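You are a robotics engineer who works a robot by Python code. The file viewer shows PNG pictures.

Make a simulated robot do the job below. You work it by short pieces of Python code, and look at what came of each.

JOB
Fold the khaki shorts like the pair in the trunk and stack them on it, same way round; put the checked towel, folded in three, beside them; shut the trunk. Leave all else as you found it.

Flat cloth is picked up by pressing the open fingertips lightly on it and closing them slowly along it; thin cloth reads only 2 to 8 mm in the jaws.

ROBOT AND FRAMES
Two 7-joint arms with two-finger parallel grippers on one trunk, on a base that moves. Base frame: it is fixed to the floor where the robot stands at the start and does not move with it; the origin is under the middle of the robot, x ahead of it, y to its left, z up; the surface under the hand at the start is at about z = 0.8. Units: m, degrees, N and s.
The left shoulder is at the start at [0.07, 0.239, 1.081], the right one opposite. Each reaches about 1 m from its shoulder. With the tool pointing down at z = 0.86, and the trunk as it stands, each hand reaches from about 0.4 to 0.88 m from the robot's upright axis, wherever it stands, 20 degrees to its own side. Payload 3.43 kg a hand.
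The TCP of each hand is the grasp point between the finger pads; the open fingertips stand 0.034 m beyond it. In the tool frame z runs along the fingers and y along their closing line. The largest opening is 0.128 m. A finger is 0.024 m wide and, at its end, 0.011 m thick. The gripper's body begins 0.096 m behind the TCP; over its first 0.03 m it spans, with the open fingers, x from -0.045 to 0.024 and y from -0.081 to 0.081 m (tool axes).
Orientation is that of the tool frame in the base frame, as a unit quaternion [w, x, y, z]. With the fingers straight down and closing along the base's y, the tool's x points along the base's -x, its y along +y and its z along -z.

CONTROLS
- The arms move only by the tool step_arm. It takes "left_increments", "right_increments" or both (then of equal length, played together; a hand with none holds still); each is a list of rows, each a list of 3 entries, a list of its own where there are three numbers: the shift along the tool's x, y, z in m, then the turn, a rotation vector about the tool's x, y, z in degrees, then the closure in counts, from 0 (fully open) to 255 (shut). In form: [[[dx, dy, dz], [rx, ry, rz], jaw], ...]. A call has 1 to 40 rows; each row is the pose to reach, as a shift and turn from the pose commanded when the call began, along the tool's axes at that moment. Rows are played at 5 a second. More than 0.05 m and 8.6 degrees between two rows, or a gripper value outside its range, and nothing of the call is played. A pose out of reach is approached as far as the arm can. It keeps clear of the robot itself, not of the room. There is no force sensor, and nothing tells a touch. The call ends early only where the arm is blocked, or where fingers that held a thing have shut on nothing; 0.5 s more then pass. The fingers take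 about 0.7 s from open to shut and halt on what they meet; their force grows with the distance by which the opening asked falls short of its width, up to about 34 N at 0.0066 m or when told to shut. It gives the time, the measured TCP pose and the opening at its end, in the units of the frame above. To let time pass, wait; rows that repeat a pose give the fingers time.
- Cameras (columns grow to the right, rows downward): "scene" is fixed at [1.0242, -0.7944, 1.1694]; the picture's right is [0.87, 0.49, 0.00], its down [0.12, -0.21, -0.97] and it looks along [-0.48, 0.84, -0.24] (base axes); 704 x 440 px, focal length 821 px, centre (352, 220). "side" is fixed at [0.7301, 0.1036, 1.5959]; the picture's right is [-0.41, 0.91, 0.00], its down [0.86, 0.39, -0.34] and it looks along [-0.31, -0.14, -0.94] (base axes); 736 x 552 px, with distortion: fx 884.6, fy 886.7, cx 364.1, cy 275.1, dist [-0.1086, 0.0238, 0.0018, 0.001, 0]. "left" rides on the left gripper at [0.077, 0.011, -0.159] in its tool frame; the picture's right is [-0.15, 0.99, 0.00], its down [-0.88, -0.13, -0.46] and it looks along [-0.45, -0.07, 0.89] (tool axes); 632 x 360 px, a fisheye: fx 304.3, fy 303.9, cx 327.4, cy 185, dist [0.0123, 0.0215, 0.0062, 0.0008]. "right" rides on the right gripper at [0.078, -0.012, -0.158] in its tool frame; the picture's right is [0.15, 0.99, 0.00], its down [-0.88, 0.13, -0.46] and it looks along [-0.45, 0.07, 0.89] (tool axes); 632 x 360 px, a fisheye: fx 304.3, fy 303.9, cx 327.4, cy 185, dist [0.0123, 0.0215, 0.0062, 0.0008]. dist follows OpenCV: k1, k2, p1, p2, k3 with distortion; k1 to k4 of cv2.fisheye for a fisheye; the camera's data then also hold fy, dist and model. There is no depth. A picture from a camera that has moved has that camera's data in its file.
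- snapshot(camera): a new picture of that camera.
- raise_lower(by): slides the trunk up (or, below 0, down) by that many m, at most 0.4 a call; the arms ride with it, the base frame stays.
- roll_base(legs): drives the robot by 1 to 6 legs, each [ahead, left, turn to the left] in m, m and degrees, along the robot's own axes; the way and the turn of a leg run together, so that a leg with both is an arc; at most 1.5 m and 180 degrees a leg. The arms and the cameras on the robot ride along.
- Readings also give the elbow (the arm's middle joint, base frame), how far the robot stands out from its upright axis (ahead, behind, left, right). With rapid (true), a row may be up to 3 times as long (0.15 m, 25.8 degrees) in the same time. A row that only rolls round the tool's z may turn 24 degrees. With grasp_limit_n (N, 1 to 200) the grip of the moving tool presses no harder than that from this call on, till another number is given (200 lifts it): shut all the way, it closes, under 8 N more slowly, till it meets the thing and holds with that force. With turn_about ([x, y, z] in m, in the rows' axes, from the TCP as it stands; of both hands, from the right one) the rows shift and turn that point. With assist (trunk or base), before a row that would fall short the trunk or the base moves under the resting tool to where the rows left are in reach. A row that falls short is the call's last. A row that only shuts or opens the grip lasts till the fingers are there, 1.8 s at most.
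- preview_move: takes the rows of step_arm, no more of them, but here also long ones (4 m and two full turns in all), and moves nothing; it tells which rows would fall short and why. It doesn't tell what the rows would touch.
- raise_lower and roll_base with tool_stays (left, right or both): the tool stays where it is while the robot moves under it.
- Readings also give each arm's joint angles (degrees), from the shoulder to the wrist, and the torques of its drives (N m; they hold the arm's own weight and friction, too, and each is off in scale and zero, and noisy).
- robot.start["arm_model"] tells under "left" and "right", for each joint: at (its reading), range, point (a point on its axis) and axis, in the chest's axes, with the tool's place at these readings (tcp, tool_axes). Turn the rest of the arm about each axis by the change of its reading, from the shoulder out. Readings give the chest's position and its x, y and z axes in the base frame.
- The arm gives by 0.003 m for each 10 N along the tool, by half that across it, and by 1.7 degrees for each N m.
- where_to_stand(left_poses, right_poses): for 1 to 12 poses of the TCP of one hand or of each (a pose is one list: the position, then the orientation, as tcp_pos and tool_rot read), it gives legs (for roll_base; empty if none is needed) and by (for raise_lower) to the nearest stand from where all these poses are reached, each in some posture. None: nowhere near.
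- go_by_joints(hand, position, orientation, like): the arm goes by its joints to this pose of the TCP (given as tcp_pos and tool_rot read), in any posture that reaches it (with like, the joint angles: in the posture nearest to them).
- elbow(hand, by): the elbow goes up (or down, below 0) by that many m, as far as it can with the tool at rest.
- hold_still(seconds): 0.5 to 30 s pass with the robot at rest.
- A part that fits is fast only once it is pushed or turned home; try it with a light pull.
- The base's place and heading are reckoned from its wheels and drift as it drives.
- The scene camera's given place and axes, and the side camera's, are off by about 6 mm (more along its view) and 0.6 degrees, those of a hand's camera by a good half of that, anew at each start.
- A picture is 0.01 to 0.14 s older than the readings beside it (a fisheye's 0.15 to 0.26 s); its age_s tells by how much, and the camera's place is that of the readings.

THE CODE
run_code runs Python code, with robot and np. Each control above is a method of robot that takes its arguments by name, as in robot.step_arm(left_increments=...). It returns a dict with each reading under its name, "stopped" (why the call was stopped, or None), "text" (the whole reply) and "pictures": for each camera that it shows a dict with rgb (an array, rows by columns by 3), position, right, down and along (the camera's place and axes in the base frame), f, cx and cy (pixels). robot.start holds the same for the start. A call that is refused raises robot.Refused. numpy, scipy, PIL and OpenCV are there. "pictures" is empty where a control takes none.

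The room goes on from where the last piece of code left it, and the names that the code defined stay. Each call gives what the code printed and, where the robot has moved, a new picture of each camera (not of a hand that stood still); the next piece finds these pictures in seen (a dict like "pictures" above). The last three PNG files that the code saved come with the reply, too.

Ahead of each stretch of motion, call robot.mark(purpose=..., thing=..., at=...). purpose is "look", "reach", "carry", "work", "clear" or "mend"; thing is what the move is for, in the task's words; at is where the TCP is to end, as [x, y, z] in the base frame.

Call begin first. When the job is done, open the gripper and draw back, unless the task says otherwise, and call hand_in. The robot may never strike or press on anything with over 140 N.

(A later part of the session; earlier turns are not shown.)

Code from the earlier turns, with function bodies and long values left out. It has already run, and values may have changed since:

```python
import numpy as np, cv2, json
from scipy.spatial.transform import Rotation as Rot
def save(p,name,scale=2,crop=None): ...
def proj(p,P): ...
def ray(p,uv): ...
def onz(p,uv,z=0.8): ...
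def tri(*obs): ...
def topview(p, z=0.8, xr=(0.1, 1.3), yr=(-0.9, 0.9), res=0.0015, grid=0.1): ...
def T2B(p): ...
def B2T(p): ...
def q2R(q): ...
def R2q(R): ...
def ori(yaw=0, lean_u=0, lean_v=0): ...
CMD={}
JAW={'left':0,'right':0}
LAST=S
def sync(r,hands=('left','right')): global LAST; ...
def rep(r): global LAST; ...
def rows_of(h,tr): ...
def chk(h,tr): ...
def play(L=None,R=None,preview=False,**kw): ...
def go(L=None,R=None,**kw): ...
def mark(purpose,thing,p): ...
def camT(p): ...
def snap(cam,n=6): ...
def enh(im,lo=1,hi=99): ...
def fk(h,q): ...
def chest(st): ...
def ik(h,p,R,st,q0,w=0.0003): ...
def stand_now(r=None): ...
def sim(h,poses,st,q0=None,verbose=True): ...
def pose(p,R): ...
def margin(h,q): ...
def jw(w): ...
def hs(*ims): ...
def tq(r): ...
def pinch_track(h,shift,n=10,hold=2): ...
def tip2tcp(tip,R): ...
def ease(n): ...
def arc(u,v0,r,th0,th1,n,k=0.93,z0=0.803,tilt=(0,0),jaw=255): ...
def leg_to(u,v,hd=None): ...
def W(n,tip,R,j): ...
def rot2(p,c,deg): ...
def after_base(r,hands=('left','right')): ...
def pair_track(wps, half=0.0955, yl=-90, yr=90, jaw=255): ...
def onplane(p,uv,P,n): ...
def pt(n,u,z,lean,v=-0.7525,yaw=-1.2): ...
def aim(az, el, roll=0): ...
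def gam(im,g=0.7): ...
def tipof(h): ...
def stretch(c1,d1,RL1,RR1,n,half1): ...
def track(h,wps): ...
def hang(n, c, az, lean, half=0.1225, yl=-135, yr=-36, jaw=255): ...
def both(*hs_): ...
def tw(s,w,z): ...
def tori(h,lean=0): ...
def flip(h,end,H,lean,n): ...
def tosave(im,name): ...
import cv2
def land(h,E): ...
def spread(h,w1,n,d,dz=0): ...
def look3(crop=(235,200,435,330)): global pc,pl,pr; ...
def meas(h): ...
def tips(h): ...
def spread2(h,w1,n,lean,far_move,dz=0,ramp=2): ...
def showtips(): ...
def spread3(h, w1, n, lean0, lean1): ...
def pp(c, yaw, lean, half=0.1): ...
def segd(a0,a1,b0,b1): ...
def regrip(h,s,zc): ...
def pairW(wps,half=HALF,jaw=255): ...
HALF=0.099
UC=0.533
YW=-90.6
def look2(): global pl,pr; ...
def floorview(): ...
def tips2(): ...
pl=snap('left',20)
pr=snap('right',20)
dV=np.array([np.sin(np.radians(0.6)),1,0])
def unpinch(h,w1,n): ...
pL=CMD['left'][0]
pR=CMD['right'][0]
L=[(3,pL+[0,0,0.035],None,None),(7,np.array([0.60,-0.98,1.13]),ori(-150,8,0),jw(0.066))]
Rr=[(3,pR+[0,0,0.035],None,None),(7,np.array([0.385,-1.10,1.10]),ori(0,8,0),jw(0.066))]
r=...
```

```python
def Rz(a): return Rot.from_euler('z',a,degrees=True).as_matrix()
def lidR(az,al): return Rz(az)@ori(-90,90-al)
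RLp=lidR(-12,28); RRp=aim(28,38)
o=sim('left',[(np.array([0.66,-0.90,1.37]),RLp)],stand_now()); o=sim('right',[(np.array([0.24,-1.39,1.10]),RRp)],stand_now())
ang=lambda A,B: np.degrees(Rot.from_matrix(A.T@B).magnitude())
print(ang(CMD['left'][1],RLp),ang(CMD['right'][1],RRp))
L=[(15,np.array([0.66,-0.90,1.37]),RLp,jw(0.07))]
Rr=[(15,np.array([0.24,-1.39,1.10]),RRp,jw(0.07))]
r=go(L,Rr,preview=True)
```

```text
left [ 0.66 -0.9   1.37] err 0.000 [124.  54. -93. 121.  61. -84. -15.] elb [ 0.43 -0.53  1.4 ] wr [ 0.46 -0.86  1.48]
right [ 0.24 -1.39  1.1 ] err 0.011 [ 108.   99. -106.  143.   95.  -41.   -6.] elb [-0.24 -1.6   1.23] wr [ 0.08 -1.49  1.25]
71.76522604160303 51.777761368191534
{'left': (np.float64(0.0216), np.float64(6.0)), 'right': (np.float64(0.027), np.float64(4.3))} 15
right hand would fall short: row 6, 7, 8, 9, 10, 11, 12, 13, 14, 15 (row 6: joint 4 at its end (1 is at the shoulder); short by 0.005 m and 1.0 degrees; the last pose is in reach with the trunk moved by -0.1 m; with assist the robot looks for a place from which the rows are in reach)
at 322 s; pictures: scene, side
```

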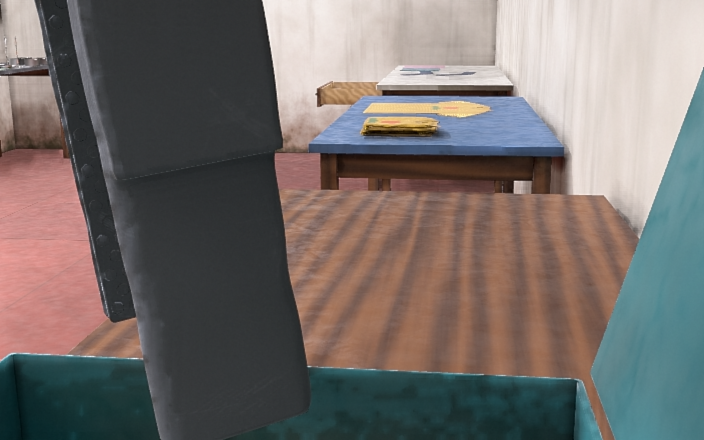

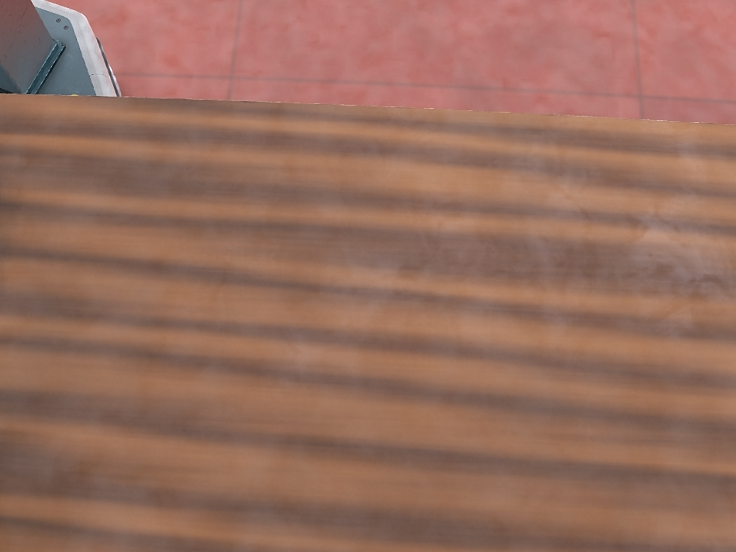

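```python
RRp=aim(38,38); PRp=np.array([0.35,-1.41,1.03])
o=sim('right',[(PRp,RRp)],stand_now())
Rr=[(7,np.array([0.385,-1.28,1.085]),aim(18,62),jw(0.07)),(8,PRp,RRp,jw(0.07))]
r=go(L,Rr,preview=True)
if 'every row' in r['text']:
    mark('reach','trunk lid',L[-1][1])
    r=go(L,Rr); look2()
```

```text
right [ 0.35 -1.41  1.03] err 0.000 [  87.   81. -100.  125.  103.  -31.  -26.] elb [-0.11 -1.63  1.24] wr [ 0.2  -1.52  1.18]
{'left': (np.float64(0.0216), np.float64(6.0)), 'right': (np.float64(0.0303), np.float64(3.9))} 15
every row is in reach
t 326.5 stopped None base [0.3047, -0.9089, 2.1] chest z 1.2473
  left uvz [ 0.6598 -0.9003  1.3702] err [-0.0002 -0.0003  0.0002] 0.1 deg w 0.0686 q [131.4, 53.2, -101.5, 121.7, 62.0, -79.9, -12.4] elb [ 0.41 -0.52  1.43]
  right uvz [ 0.3497 -1.4101  1.0303] err [-0.0003 -0.0001  0.0003] 0.2 deg w 0.069 q [90.3, 81.3, -102.7, 125.6, 102.5, -30.0, -25.3] elb [-0.11 -1.64  1.24]
at 327 s; pictures: scene, right, left, side, hands.png
```

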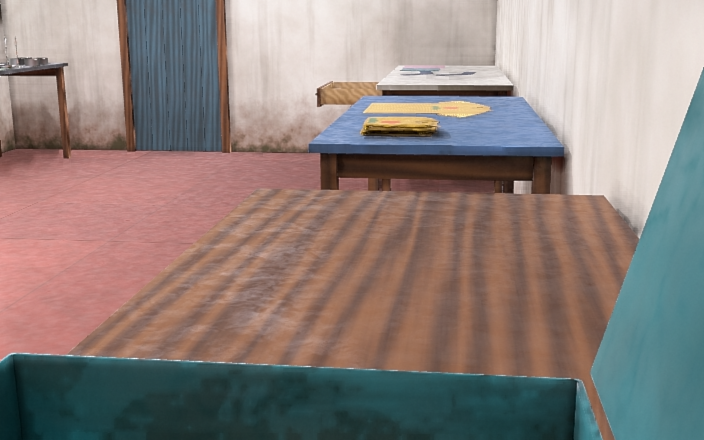

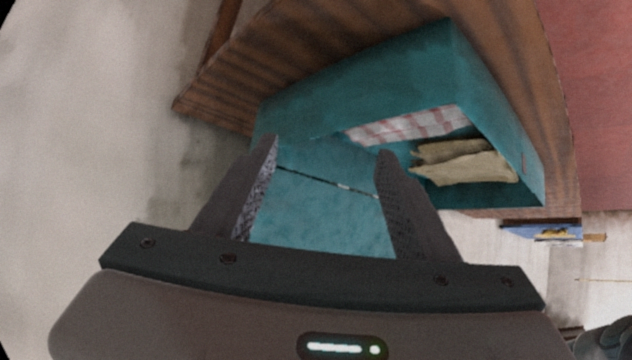

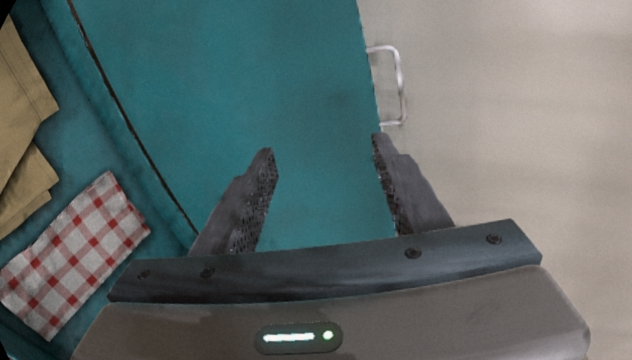

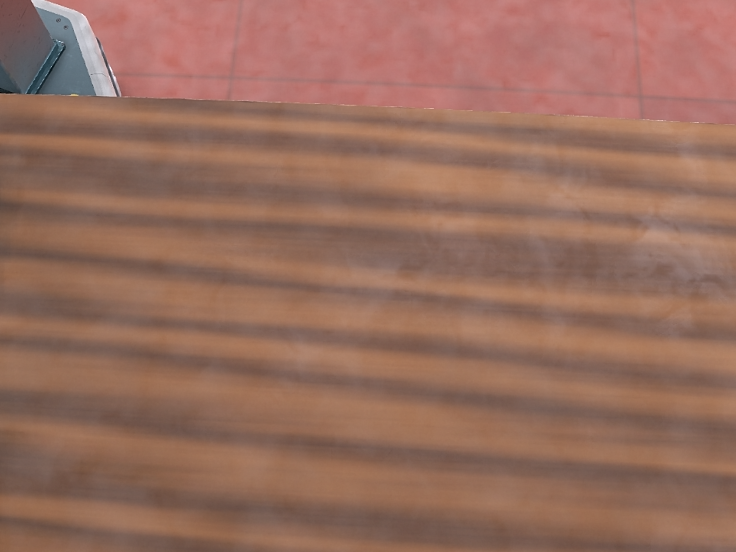

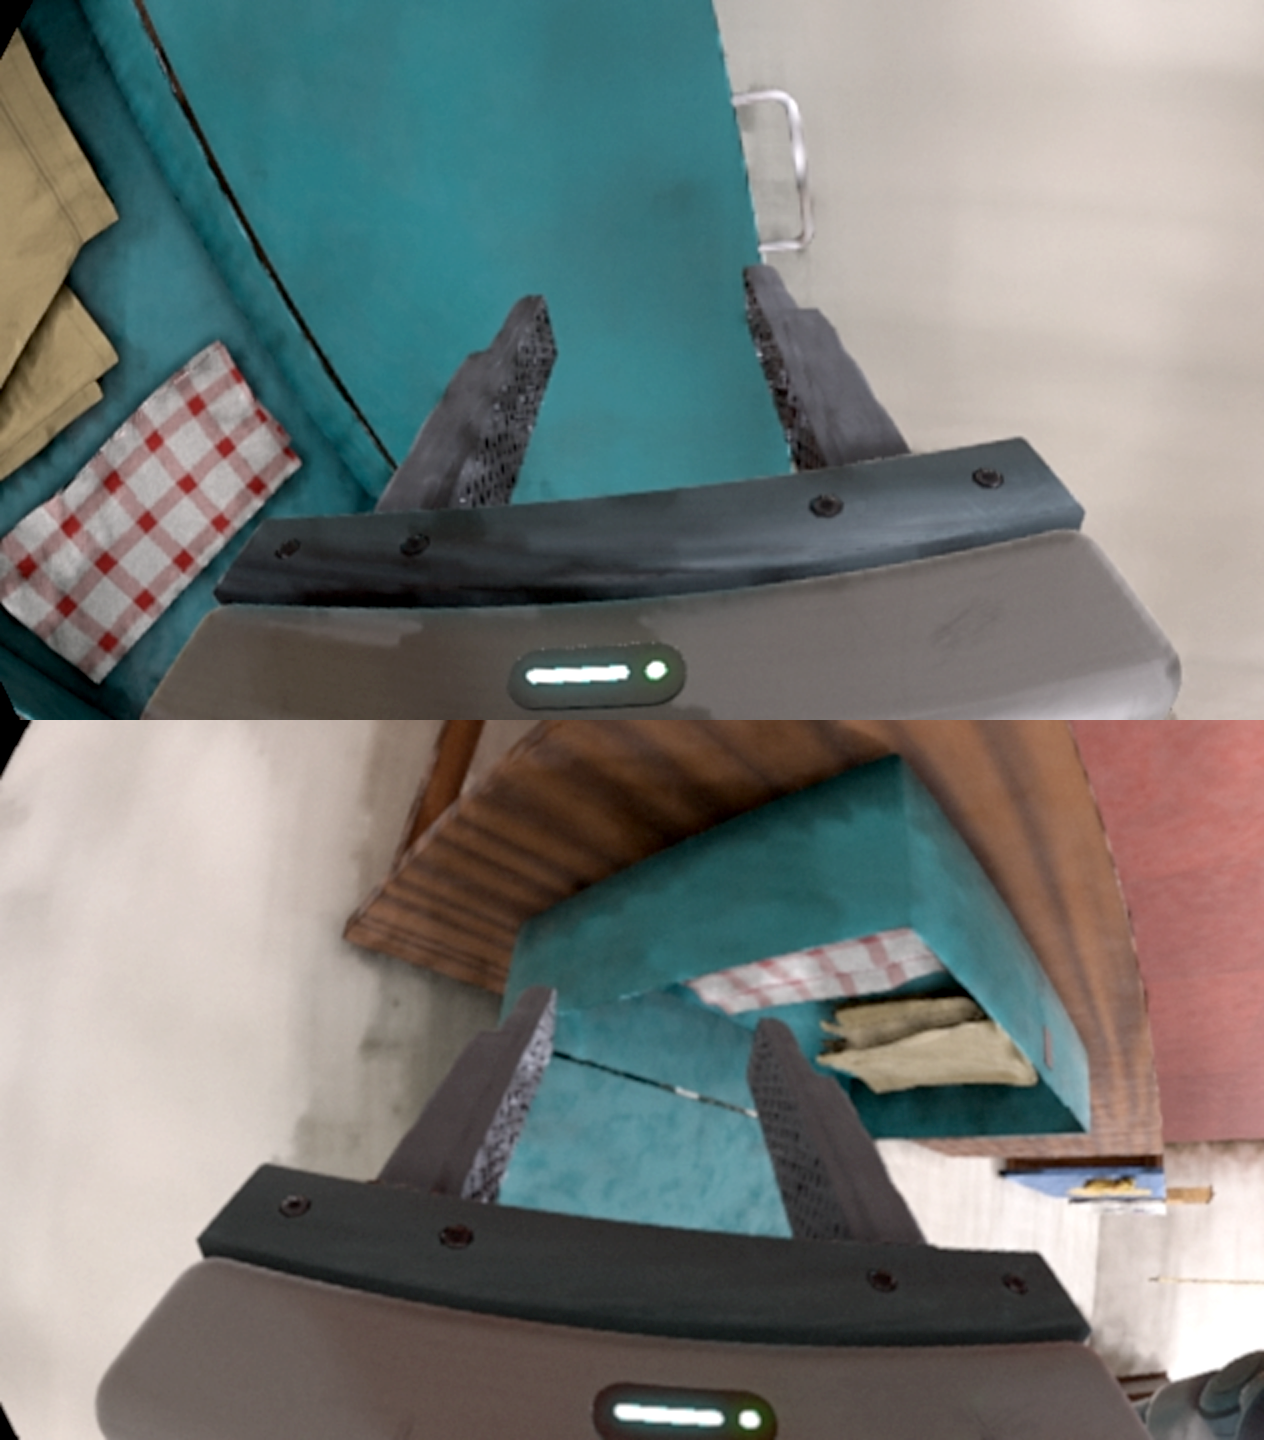

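```python
pl=snap('left',16); pr=snap('right',12); pc=snap('scene',8); PL1=pl
save(pl,'a.png',8,(335,25,435,145))
save(pc,'b.png',4,(540,40,704,440))
print(pl['position'])
for uv in [(592,372),(704,68),(581,380),(12,354)]:
    print(uv,onplane(pc,uv,np.array([0,-0.582,0]),np.array([0,1.,0])))
```

```text
[ 0.5443 -0.7965  1.4548]
(592, 372) [ 0.7512 -0.582   0.9317]
(704, 68) [ 0.8036 -0.582   1.1365]
(581, 380) [ 0.7443 -0.582   0.9254]
(12, 354) [ 0.328  -0.582   0.9205]
at 327 s; pictures: a.png, b.png
```

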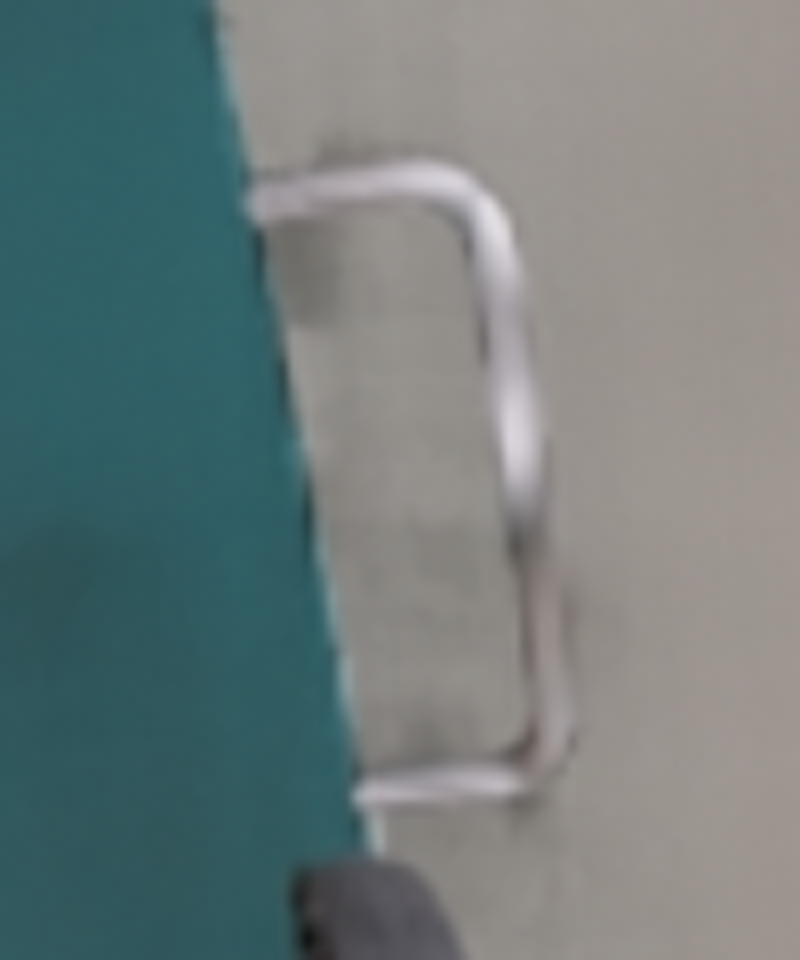

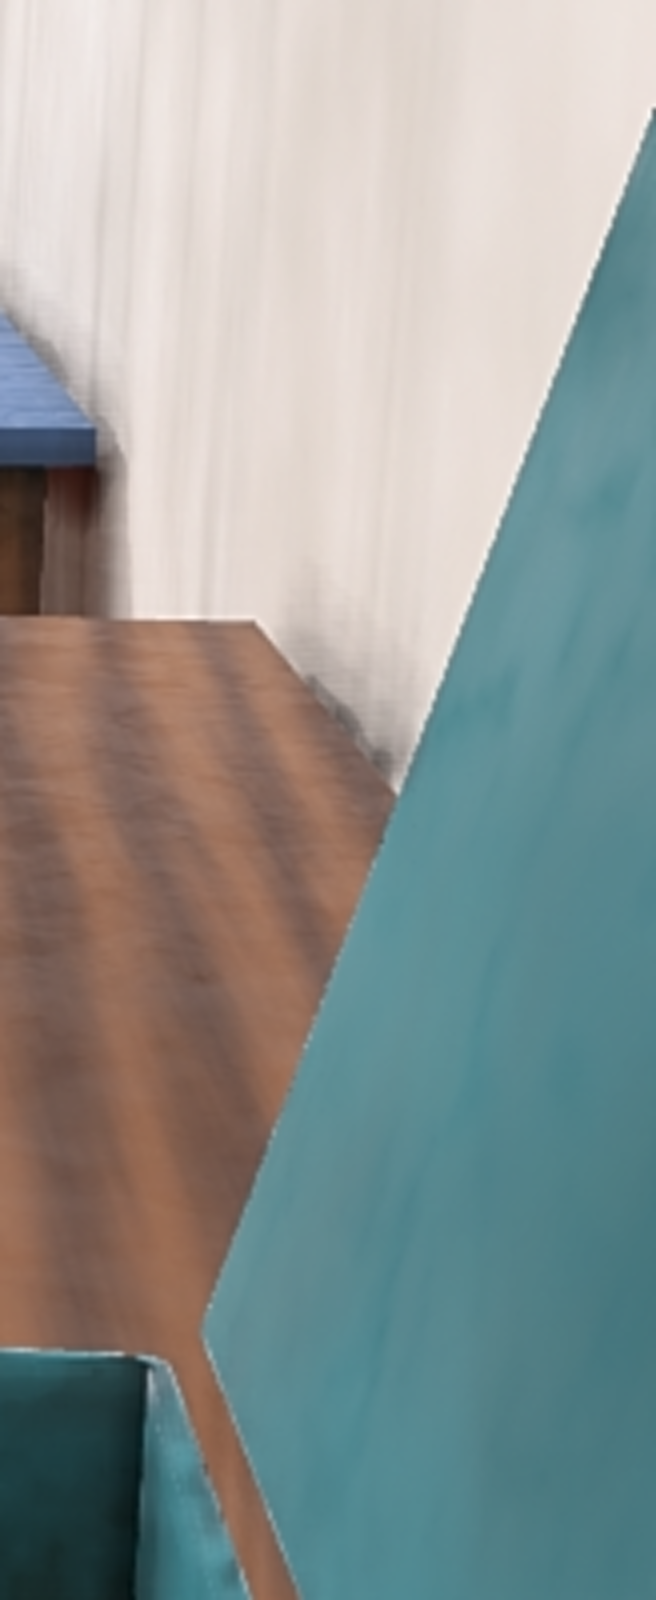

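```python
TH0=104.4; HG=np.array([0.754,-0.935,0.918]); YT=-0.7
def er(th): return Rz(YT)@np.array([-np.cos(np.radians(th)),0,np.sin(np.radians(th))])
def en(th): return Rz(YT)@np.array([np.sin(np.radians(th)),0,np.cos(np.radians(th))])
ev=Rz(YT)@np.array([0,1.,0])
def lidc(P,th=TH0): d=np.array(P)-HG; return np.array([d@er(th),d@ev,d@en(th)]).round(4)
z8=lambda x,y:(335+(x+0.5)/8-0.5,25+(y+0.5)/8-0.5)
for nm,uv in [('legL root',z8(250,207)),('legR root',z8(358,793)),('barL',z8(490,215)),('bar mid',z8(523,500)),('barR',z8(553,740)),('edge',z8(305,500)),('edge top',(356.5,0)),('edge bot',(396.5,234))]:
    P=onplane(pl,uv,HG+0.002*en(TH0),en(TH0)); print(nm,P.round(4),lidc(P))
for uv in [(71,3),(100,70),(135,137),(170,193),(195,231)]:
    print('gap',onz(pl,uv,0.920).round(4))
print('right cam: front-right bottom',onz(pr,(449,17.5),0.80),' front-left rim',onz(pr,(544,205),0.917),'front-right rim',onz(pr,(457,104),0.917))
save(pr,'b.png',4,(230,0,590,240))
```

```text
legL root [ 0.8617 -0.8809  1.3269] [0.4226 0.0554 0.002 ]
legR root [ 0.8605 -0.9758  1.3267] [ 0.4225 -0.0395  0.002 ]
barL [ 0.8698 -0.8868  1.3587] [0.4555 0.0496 0.002 ]
bar mid [ 0.8689 -0.9302  1.3574] [0.4542 0.0062 0.002 ]
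barR [ 0.8684 -0.9699  1.3571] [ 0.4539 -0.0335  0.002 ]
edge [ 0.8611 -0.9262  1.3266] [0.4224 0.0101 0.002 ]
edge top [ 0.8628 -0.823   1.3283] [0.4241 0.1133 0.002 ]
edge bot [ 0.8585 -1.1807  1.3285] [ 0.4243 -0.2444  0.002 ]
gap [ 0.7639 -0.6728  0.92  ]
gap [ 0.7595 -0.7953  0.92  ]
gap [ 0.7574 -0.9301  0.92  ]
gap [ 0.7581 -1.0642  0.92  ]
gap [ 0.756  -1.1724  0.92  ]
right cam: front-right bottom [ 0.3342 -1.2654  0.8   ]  front-left rim [ 0.3314 -0.6315  0.917 ] front-right rim [ 0.3339 -1.2627  0.917 ]
at 327 s; pictures: b.png
```

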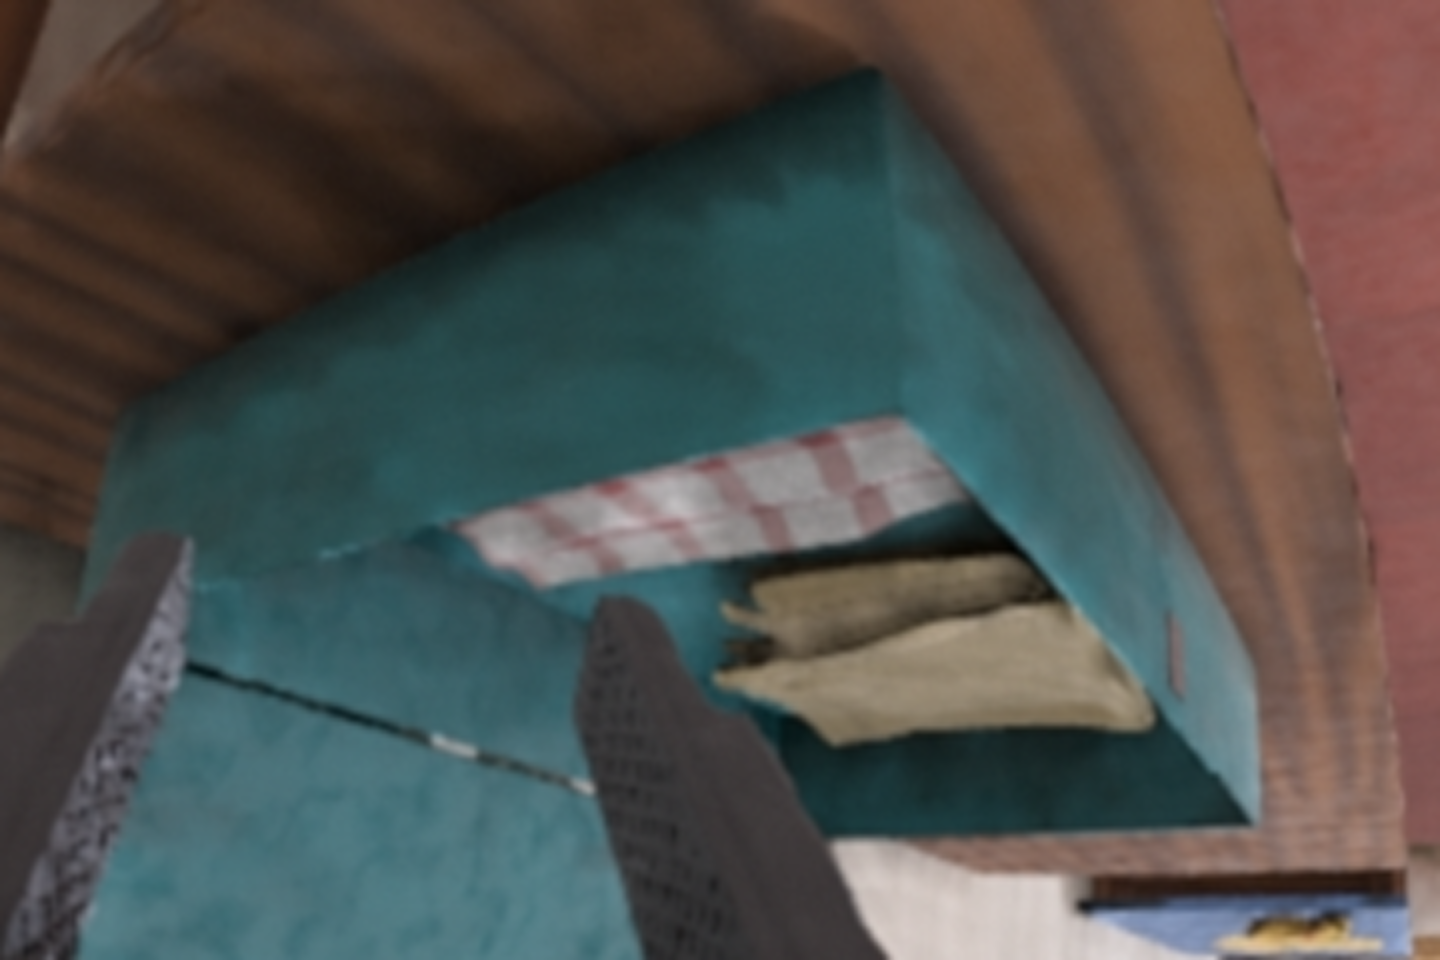

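```python
HG=np.array([0.756,-0.928,0.918]); RB=0.454; NB=0.003; DEP=0.016
def bar(th): return HG+RB*er(th)+NB*en(th)
def alpha(th): return 34+(64-34)*th/TH0
def lidpose(th,back=0):
    R=lidR(YT,alpha(th)); return bar(th)+(DEP-0.034-back)*R[:,2],R
s0=stand_now(); print(s0)
o=sim('left',[lidpose(TH0,0.06)]+[lidpose(t) for t in (TH0,90,75,62)],s0)
for back,left,turn in [(-0.33,0,0),(-0.31,-0.11,0)]:
    a=np.radians(s0[2]); s1=(s0[0]+back*np.cos(a)-left*np.sin(a),s0[1]+back*np.sin(a)+left*np.cos(a),s0[2]+turn,s0[3]); print(np.round(s1,3))
    sim('left',[lidpose(t) for t in (62,50,35,20,10,0)],s1,q0=o[-1][0])
```

```text
(np.float64(-0.0461345844204907), np.float64(-0.9608337005540287), -19.599999999999998, np.float64(1.2473))
left [ 0.838 -0.929  1.427] err 0.001 [120.  12. -89.  17.  81. -97. -68.] elb [ 0.46 -0.83  1.47] wr [ 0.73 -0.93  1.64]
left [ 0.864 -0.929  1.373] err 0.000 [116.  14. -89.  20.  81. -93. -67.] elb [ 0.48 -0.82  1.44] wr [ 0.76 -0.93  1.59]
left [ 0.75  -0.928  1.388] err 0.000 [ 120.   33.  -87.   72.   82. -100.  -35.] elb [ 0.47 -0.67  1.44] wr [ 0.63 -0.93  1.59]
left [ 0.631 -0.926  1.372] err 0.000 [ 123.   41.  -85.  101.   86. -104.  -14.] elb [ 0.45 -0.62  1.44] wr [ 0.5  -0.92  1.57]
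left [ 0.534 -0.925  1.334] err 0.000 [ 124.   43.  -84.  123.   89. -106.    5.] elb [ 0.44 -0.6   1.44] wr [ 0.39 -0.92  1.52]
[ -0.357  -0.85  -19.6     1.247]
left [ 0.534 -0.925  1.334] err 0.000 [113.  18. -94.  52.  75. -83. -38.] elb [ 0.18 -0.68  1.41] wr [ 0.39 -0.92  1.52]
left [ 0.455 -0.924  1.281] err 0.000 [113.  28. -95.  83.  69. -86. -17.] elb [ 0.19 -0.61  1.4 ] wr [ 0.3  -0.92  1.46]
left [ 0.373 -0.923  1.193] err 0.000 [108.  32. -97. 107.  59. -91.   4.] elb [ 0.19 -0.58  1.36] wr [ 0.2  -0.92  1.36]
left [ 0.317 -0.923  1.088] err 0.000 [  99.   30. -103.  120.   45.  -96.   20.] elb [ 0.21 -0.6   1.3 ] wr [ 0.14 -0.92  1.24]
left [ 0.295 -0.922  1.011] err 0.000 [  92.   28. -109.  123.   34.  -99.   28.] elb [ 0.21 -0.61  1.25] wr [ 0.11 -0.92  1.15]
left [ 0.287 -0.922  0.931] err 0.000 [  84.   26. -115.  119.   23.  -99.   33.] elb [ 0.21 -0.63  1.19] wr [ 0.09 -0.92  1.06]
[ -0.375  -0.96  -19.6     1.247]
left [ 0.534 -0.925  1.334] err 0.000 [114.  30. -93.  59.  75. -83. -43.] elb [ 0.16 -0.7   1.41] wr [ 0.39 -0.92  1.52]
left [ 0.455 -0.924  1.281] err 0.000 [113.  40. -94.  89.  69. -85. -23.] elb [ 0.15 -0.63  1.38] wr [ 0.3  -0.92  1.46]
left [ 0.373 -0.923  1.193] err 0.000 [107.  47. -96. 114.  58. -88.  -4.] elb [ 0.15 -0.59  1.34] wr [ 0.2  -0.92  1.36]
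left [ 0.317 -0.923  1.088] err 0.000 [  97.   47. -101.  128.   41.  -92.   12.] elb [ 0.16 -0.59  1.28] wr [ 0.14 -0.92  1.24]
left [ 0.295 -0.922  1.011] err 0.000 [  89.   46. -107.  131.   27.  -94.   19.] elb [ 0.16 -0.6   1.23] wr [ 0.11 -0.92  1.15]
left [ 0.287 -0.922  0.931] err 0.000 [  80.   43. -112.  127.   14.  -94.   25.] elb [ 0.16 -0.61  1.18] wr [ 0.09 -0.92  1.06]
at 327 s; pictures: none, as the robot has not moved
```

```python
def alpha(th): return 34+(56-34)*th/TH0
p,R=lidpose(TH0,0.055); print(p)
L=[(10,p,R,jw(0.042))]
r=go(L,None,preview=True)
if 'every row' in r['text']:
    mark('reach','trunk lid handle',lidpose(TH0)[0])
    r=go(L,None); pl=snap('left',10); PL2=pl
    im=cv2.resize(pl['rgb'],None,fx=2.2,fy=2.2,interpolation=cv2.INTER_CUBIC)
    for s in np.linspace(-0.04,0.04,5):
        q=(proj(pl,(bar(TH0)+s*ev)[None])[0]+0.5)*2.2-0.5; cv2.circle(im,tuple(int(round(x)) for x in q),3,(255,0,0),-1)
    save(im,'a.png',1)
```

```text
[ 0.831  -0.9289  1.4175]
{'left': (np.float64(0.0223), np.float64(3.7))} 10
every row is in reach
t 329.1 stopped None base [0.3047, -0.9089, 2.1] chest z 1.2468
  left uvz [ 0.8301 -0.9302  1.4177] err [-0.0009 -0.0013  0.0002] 0.3 deg w 0.0417 q [125.0, 24.6, -101.3, 49.8, 88.9, -88.1, -49.0] elb [ 0.46 -0.73  1.47]
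  right uvz [ 0.3493 -1.4105  1.0303] err [-0.0007 -0.0005  0.0003] 0.1 deg w 0.069 q [90.4, 81.5, -102.7, 125.8, 102.4, -30.1, -25.1] elb [-0.11 -1.63  1.24]
at 329 s; pictures: scene, left, side, a.png
```

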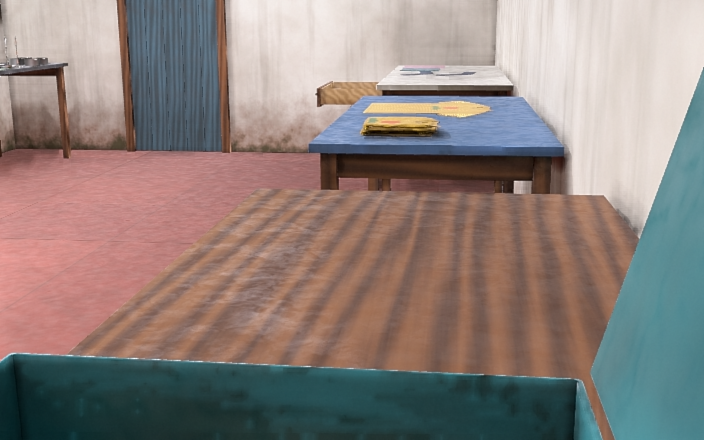

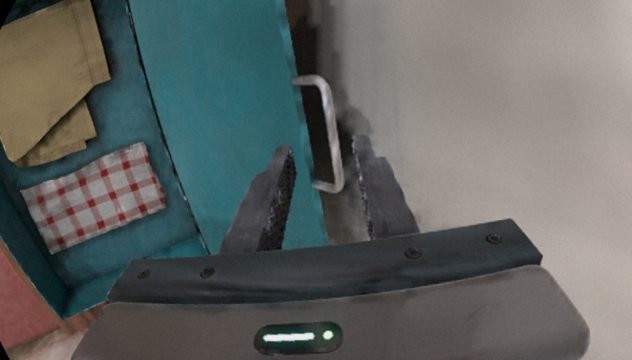

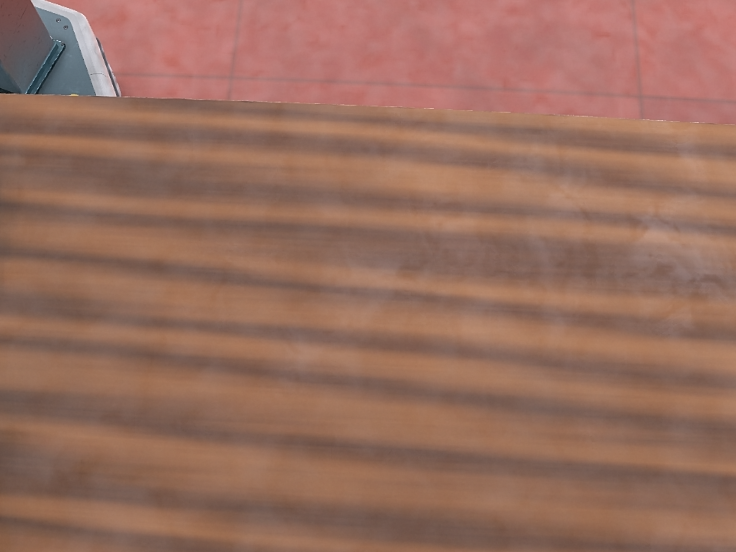

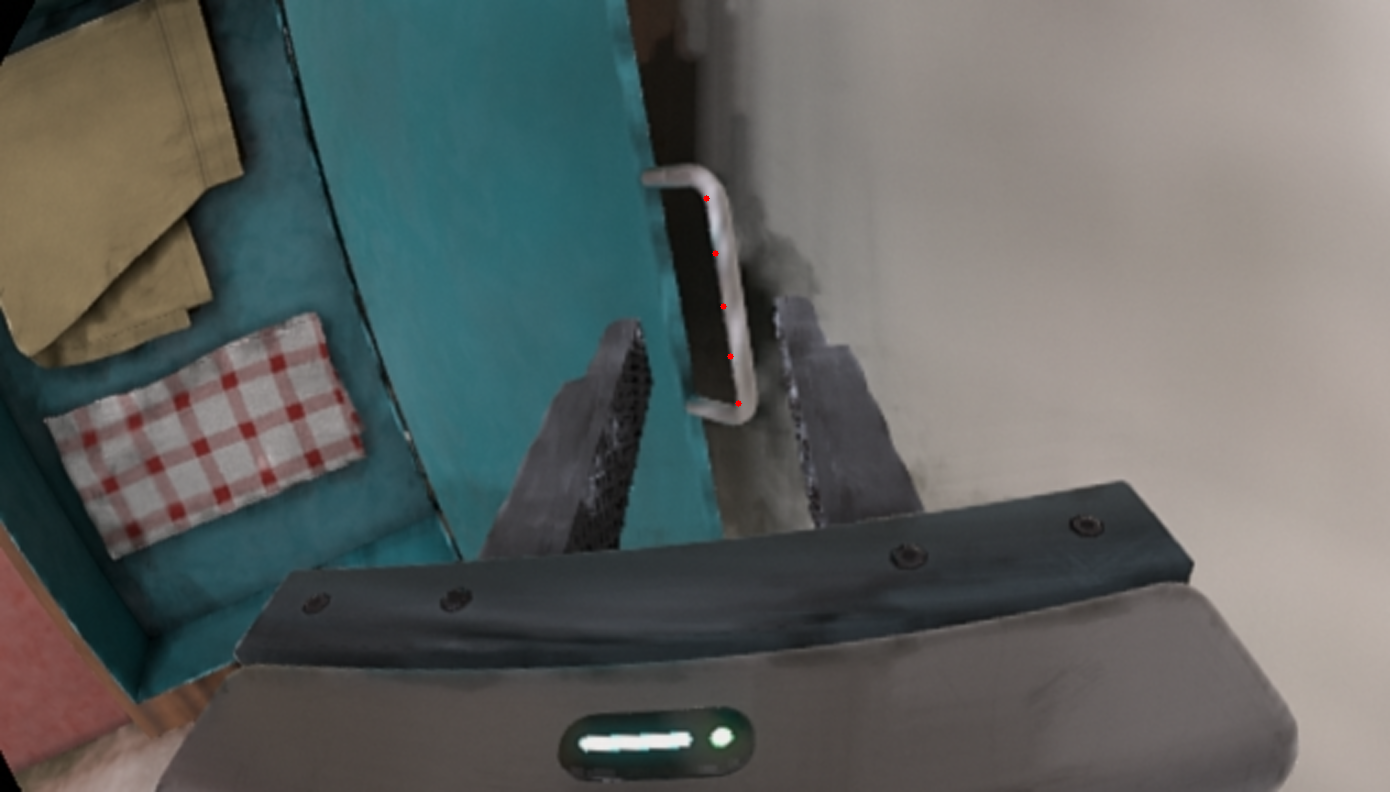

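```python
z2=lambda x,y:((x+0.5)/2.2-0.5,(y+0.5)/2.2-0.5)
for nm,a,b in [('rootL',z8(250,207),z2(645,180)),('rootR',z8(358,793),z2(690,406)),('cornerL',z8(472,196),z2(706,180)),('cornerR',z8(543,765),z2(744,414))]:
    X,e=tri((PL1,a),(PL2,b)); print(nm,X,e,lidc(X))
# the bar as the meeting line of two planes
def plane(p,uvs):
    d=[ray(p,uv)[0] for uv in uvs]; n=np.cross(d[0],d[1]); return n/np.linalg.norm(n),p['position']
n1,o1=plane(PL1,[z8(503,300),z8(548,680)]); n2,o2=plane(PL2,[z2(722,230),z2(744,380)])
X=np.linalg.solve(np.array([n1,n2,[0,1,0]]),[n1@o1,n2@o2,-0.928]); print(X,lidc(X),bar(TH0))
# check of the camera: where it sees its own fingertips
p,R=meas('left'); w=LAST['left_width']/2
for s in (1,-1): print((proj(PL2,(p+0.034*R[:,2]+s*w*R[:,1]+0.012*R[:,0])[None])[0]+0.5)*2.2-0.5)
for uv in [z2(283,0),z2(310,130),z2(355,290),z2(400,415),z2(450,535)]: print('gap',onz(PL2,uv,0.92).round(4))
print('front-right rim',onz(PL2,z2(137,700),0.917))
```

```text
rootL [ 0.8664 -0.8822  1.325 ] [0.0001, 0.0001] [0.4215 0.0471 0.0052]
rootR [ 0.8672 -0.98    1.3241] [0.0004, 0.0004] [ 0.4212 -0.0506  0.0073]
cornerL [ 0.8743 -0.8843  1.3553] [0.0008, 0.0008] [0.4528 0.0451 0.0053]
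cornerR [ 0.8759 -0.9782  1.3527] [0.0003, 0.0003] [ 0.451  -0.0487  0.0086]
[ 0.877  -0.928   1.3559] [0.4542 0.0015 0.0082] [ 0.8718 -0.9294  1.357 ]
[783.2345 304.2356]
[647.6089 323.0687]
gap [ 0.7612 -0.685   0.92  ]
gap [ 0.7579 -0.8031  0.92  ]
gap [ 0.756  -0.9528  0.92  ]
gap [ 0.756  -1.0824  0.92  ]
gap [ 0.7556 -1.2287  0.92  ]
front-right rim [ 0.3453 -1.2573  0.917 ]
at 329 s; pictures: none, as the robot has not moved
```

```python
TH0=105; NB=0.004; RB=0.4545; HG=np.array([0.756,-0.9295,0.918]); DEP=0.017
print(bar(TH0))
p,R=lidpose(TH0); pm,_=lidpose(TH0,0.022)
L=[(3,pm,R,jw(0.036)),(3,p,R,jw(0.028)),(3,p,R,jw(0.0125))]
r=go(L,None,preview=True)
def lookL(th=None):
    global pl
    pl=snap('left',8); save(pl,'a.png',4,(180,40,480,260))
if 'every row' in r['text']:
    mark('reach','trunk lid handle',p)
    r=go(L,None); lookL()
```

```text
[ 0.8775 -0.931   1.356 ]
{'left': (np.float64(0.015), np.float64(0.0))} 9
every row is in reach
t 332.4 stopped None base [0.3047, -0.9089, 2.1] chest z 1.2468
  left uvz [ 0.8673 -0.9315  1.3711] err [-0.0006 -0.0006  0.001 ] 0.1 deg w 0.0129 q [119.9, 23.7, -100.8, 45.7, 86.8, -83.7, -51.1] elb [ 0.48 -0.74  1.44]
  right uvz [ 0.3496 -1.4106  1.0301] err [-0.0004 -0.0006  0.0001] 0.1 deg w 0.069 q [90.4, 81.5, -102.7, 125.7, 102.4, -30.1, -25.2] elb [-0.11 -1.63  1.24]
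at 332 s; pictures: scene, left, side, a.png
```

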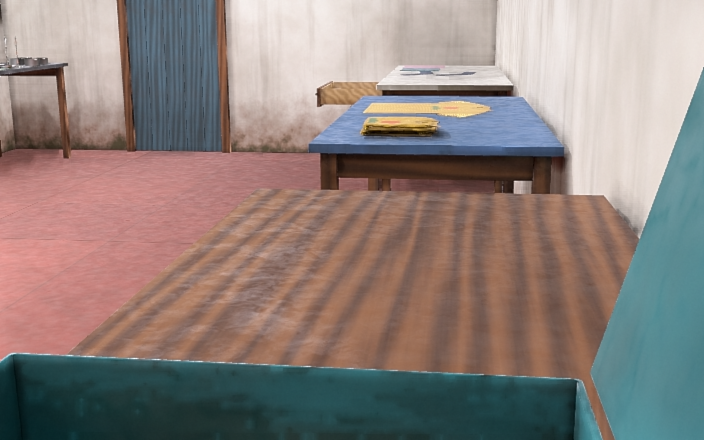

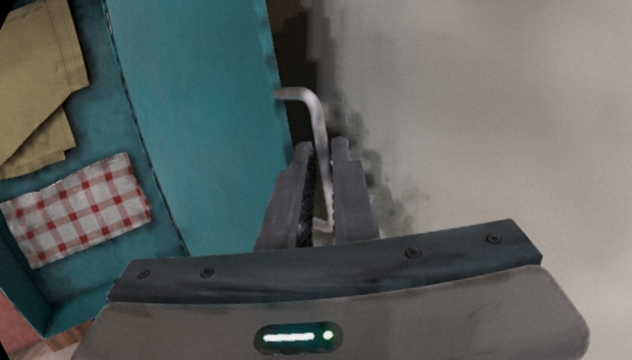

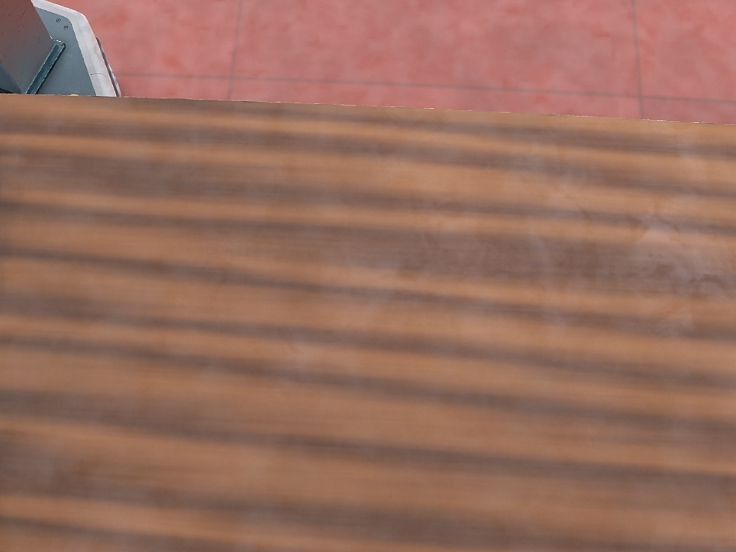

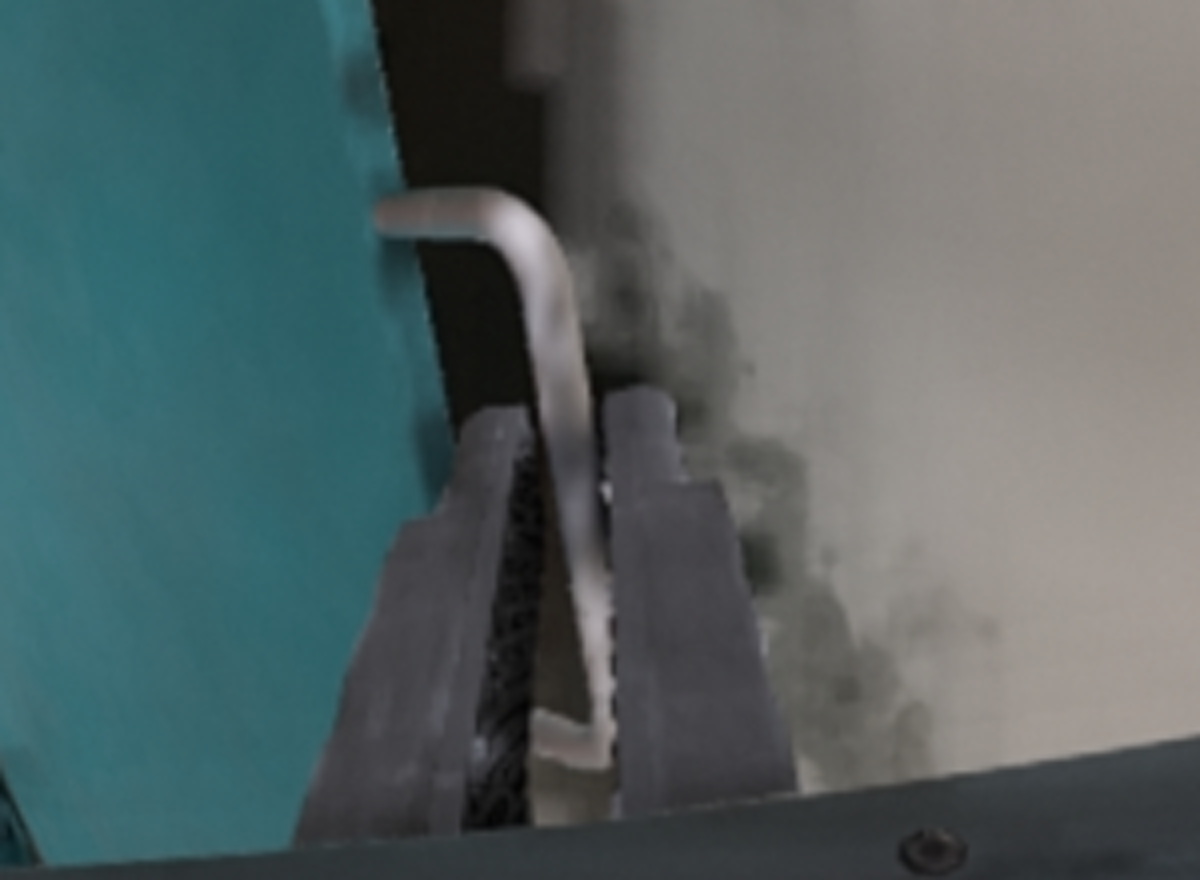

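```python
def arc(th0,th1,n,j):
    return [(*lidpose(th0+(th1-th0)*min(s,1)),j) for s in ease(n)]
JL=JAW['left']
T=arc(TH0,62,20,JL)
r=play(T,None,preview=True)
if 'every row' in r['text']:
    mark('work','trunk lid',T[-1][0])
    r=play(T,None); tq(r); lookL()
    pr=snap('right'); save(pr,'b.png',2)
```

```text
{'left': (np.float64(0.0214), np.float64(0.6))} 20
every row is in reach
t 336.8 stopped None base [0.3047, -0.9089, 2.1] chest z 1.2462
  left uvz [ 0.5333 -0.9268  1.3336] err [-0.0013  0.     -0.    ] 0.3 deg w 0.0133 q [137.6, 42.0, -99.7, 126.2, 89.1, -95.6, 7.9] elb [ 0.4  -0.59  1.49]
  right uvz [ 0.3494 -1.4106  1.0302] err [-0.0006 -0.0006  0.0002] 0.1 deg w 0.069 q [90.4, 81.3, -102.7, 125.6, 102.6, -30.2, -25.2] elb [-0.11 -1.64  1.24]
   tq [19.88, -6.14, 7.32, -6.27, -1.42, -0.35, -0.15] [12.28, 0.02, 8.22, -1.12, 0.31, 0.77, -0.28]
at 337 s; pictures: scene, left, side, a.png, b.png
```

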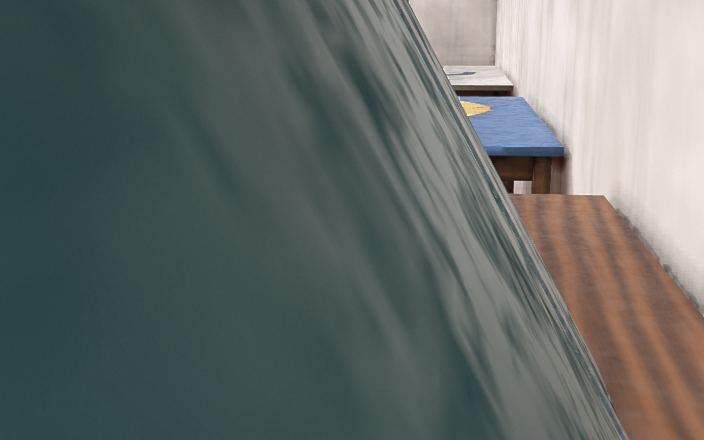

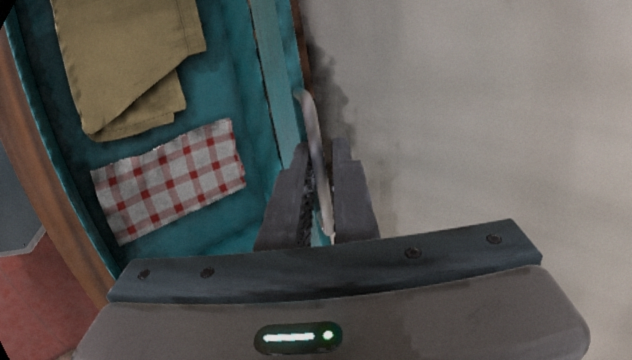

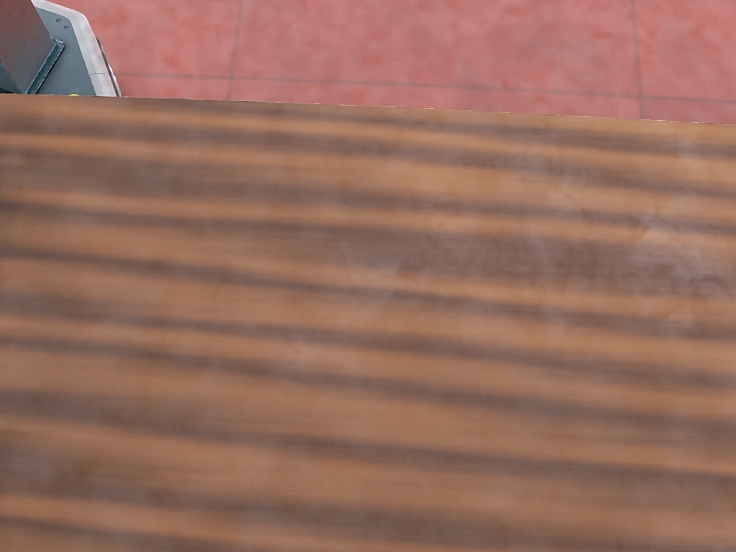

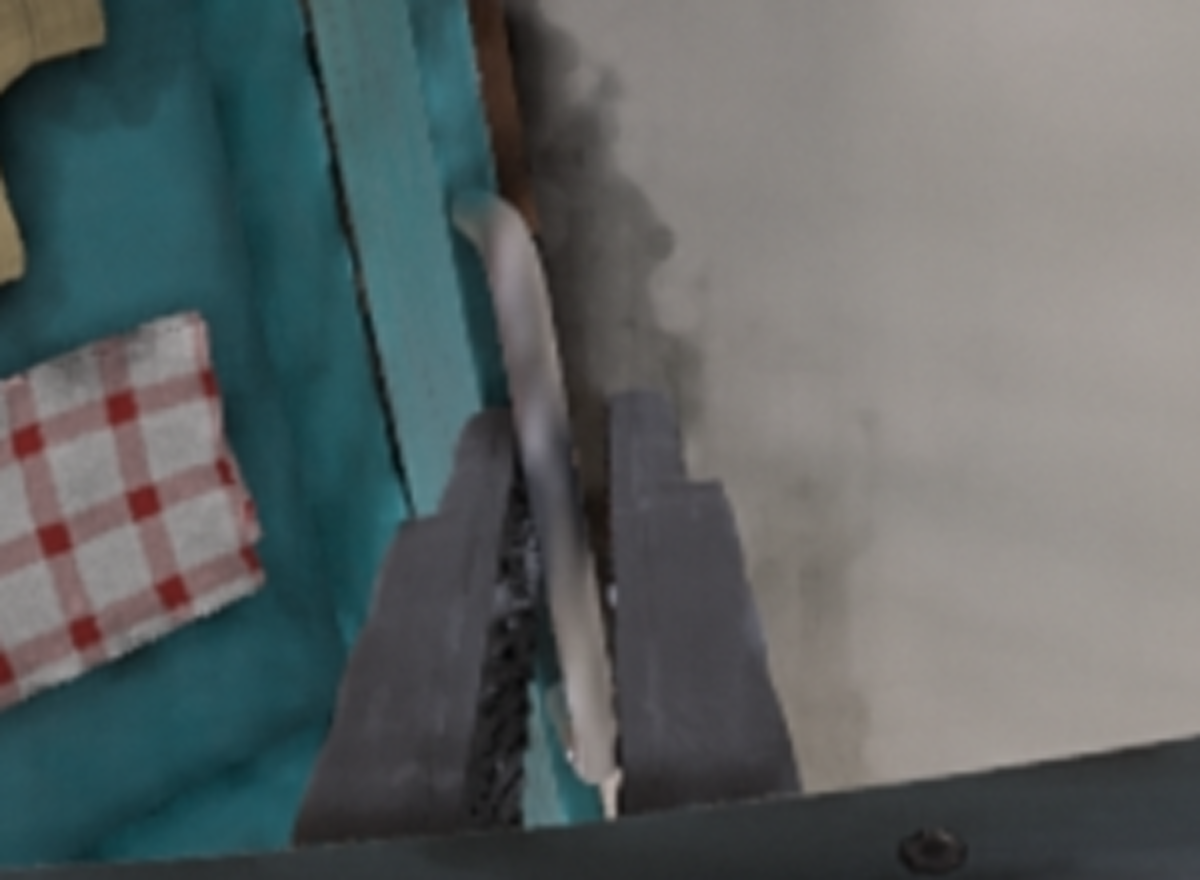

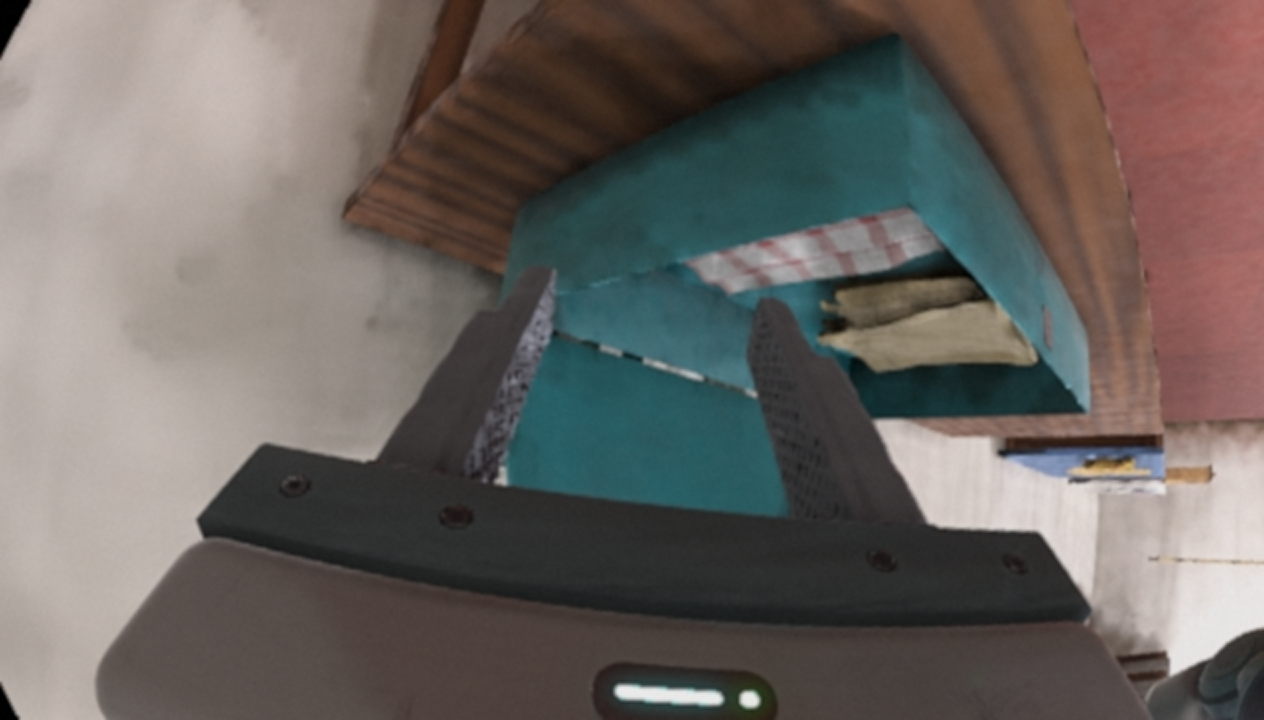

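```python
mark('work','trunk lid',CMD['left'][0])
r=robot.roll_base(legs=[[-0.32,-0.03,0]],tool_stays='left'); after_base(r); print(r['stopped'])
print(lidpose(62)[0],CMD['left'][0],JAW); lookL(); pr=snap('right'); save(pr,'b.png',2)
```

```text
t 343.7 stopped None base [-0.0088, -0.9549, 2.2] chest z 1.2465
  left uvz [ 0.5303 -0.9255  1.3335] err [0. 0. 0.] 0.0 deg w 0.0133 q [119.3, 24.1, -104.5, 64.0, 78.5, -76.6, -31.3] elb [ 0.17 -0.66  1.44]
  right uvz [ 0.036  -1.3313  1.0301] err [0. 0. 0.] 0.0 deg w 0.069 q [90.4, 81.4, -102.7, 125.7, 102.4, -30.1, -25.1] elb [-0.43 -1.56  1.24]
None
[ 0.5346 -0.9268  1.3336] [ 0.5303 -0.9255  1.3335] {'left': np.float64(230.09765625), 'right': np.float64(115.546875)}
at 344 s; pictures: scene, right, left, side, a.png, b.png
```

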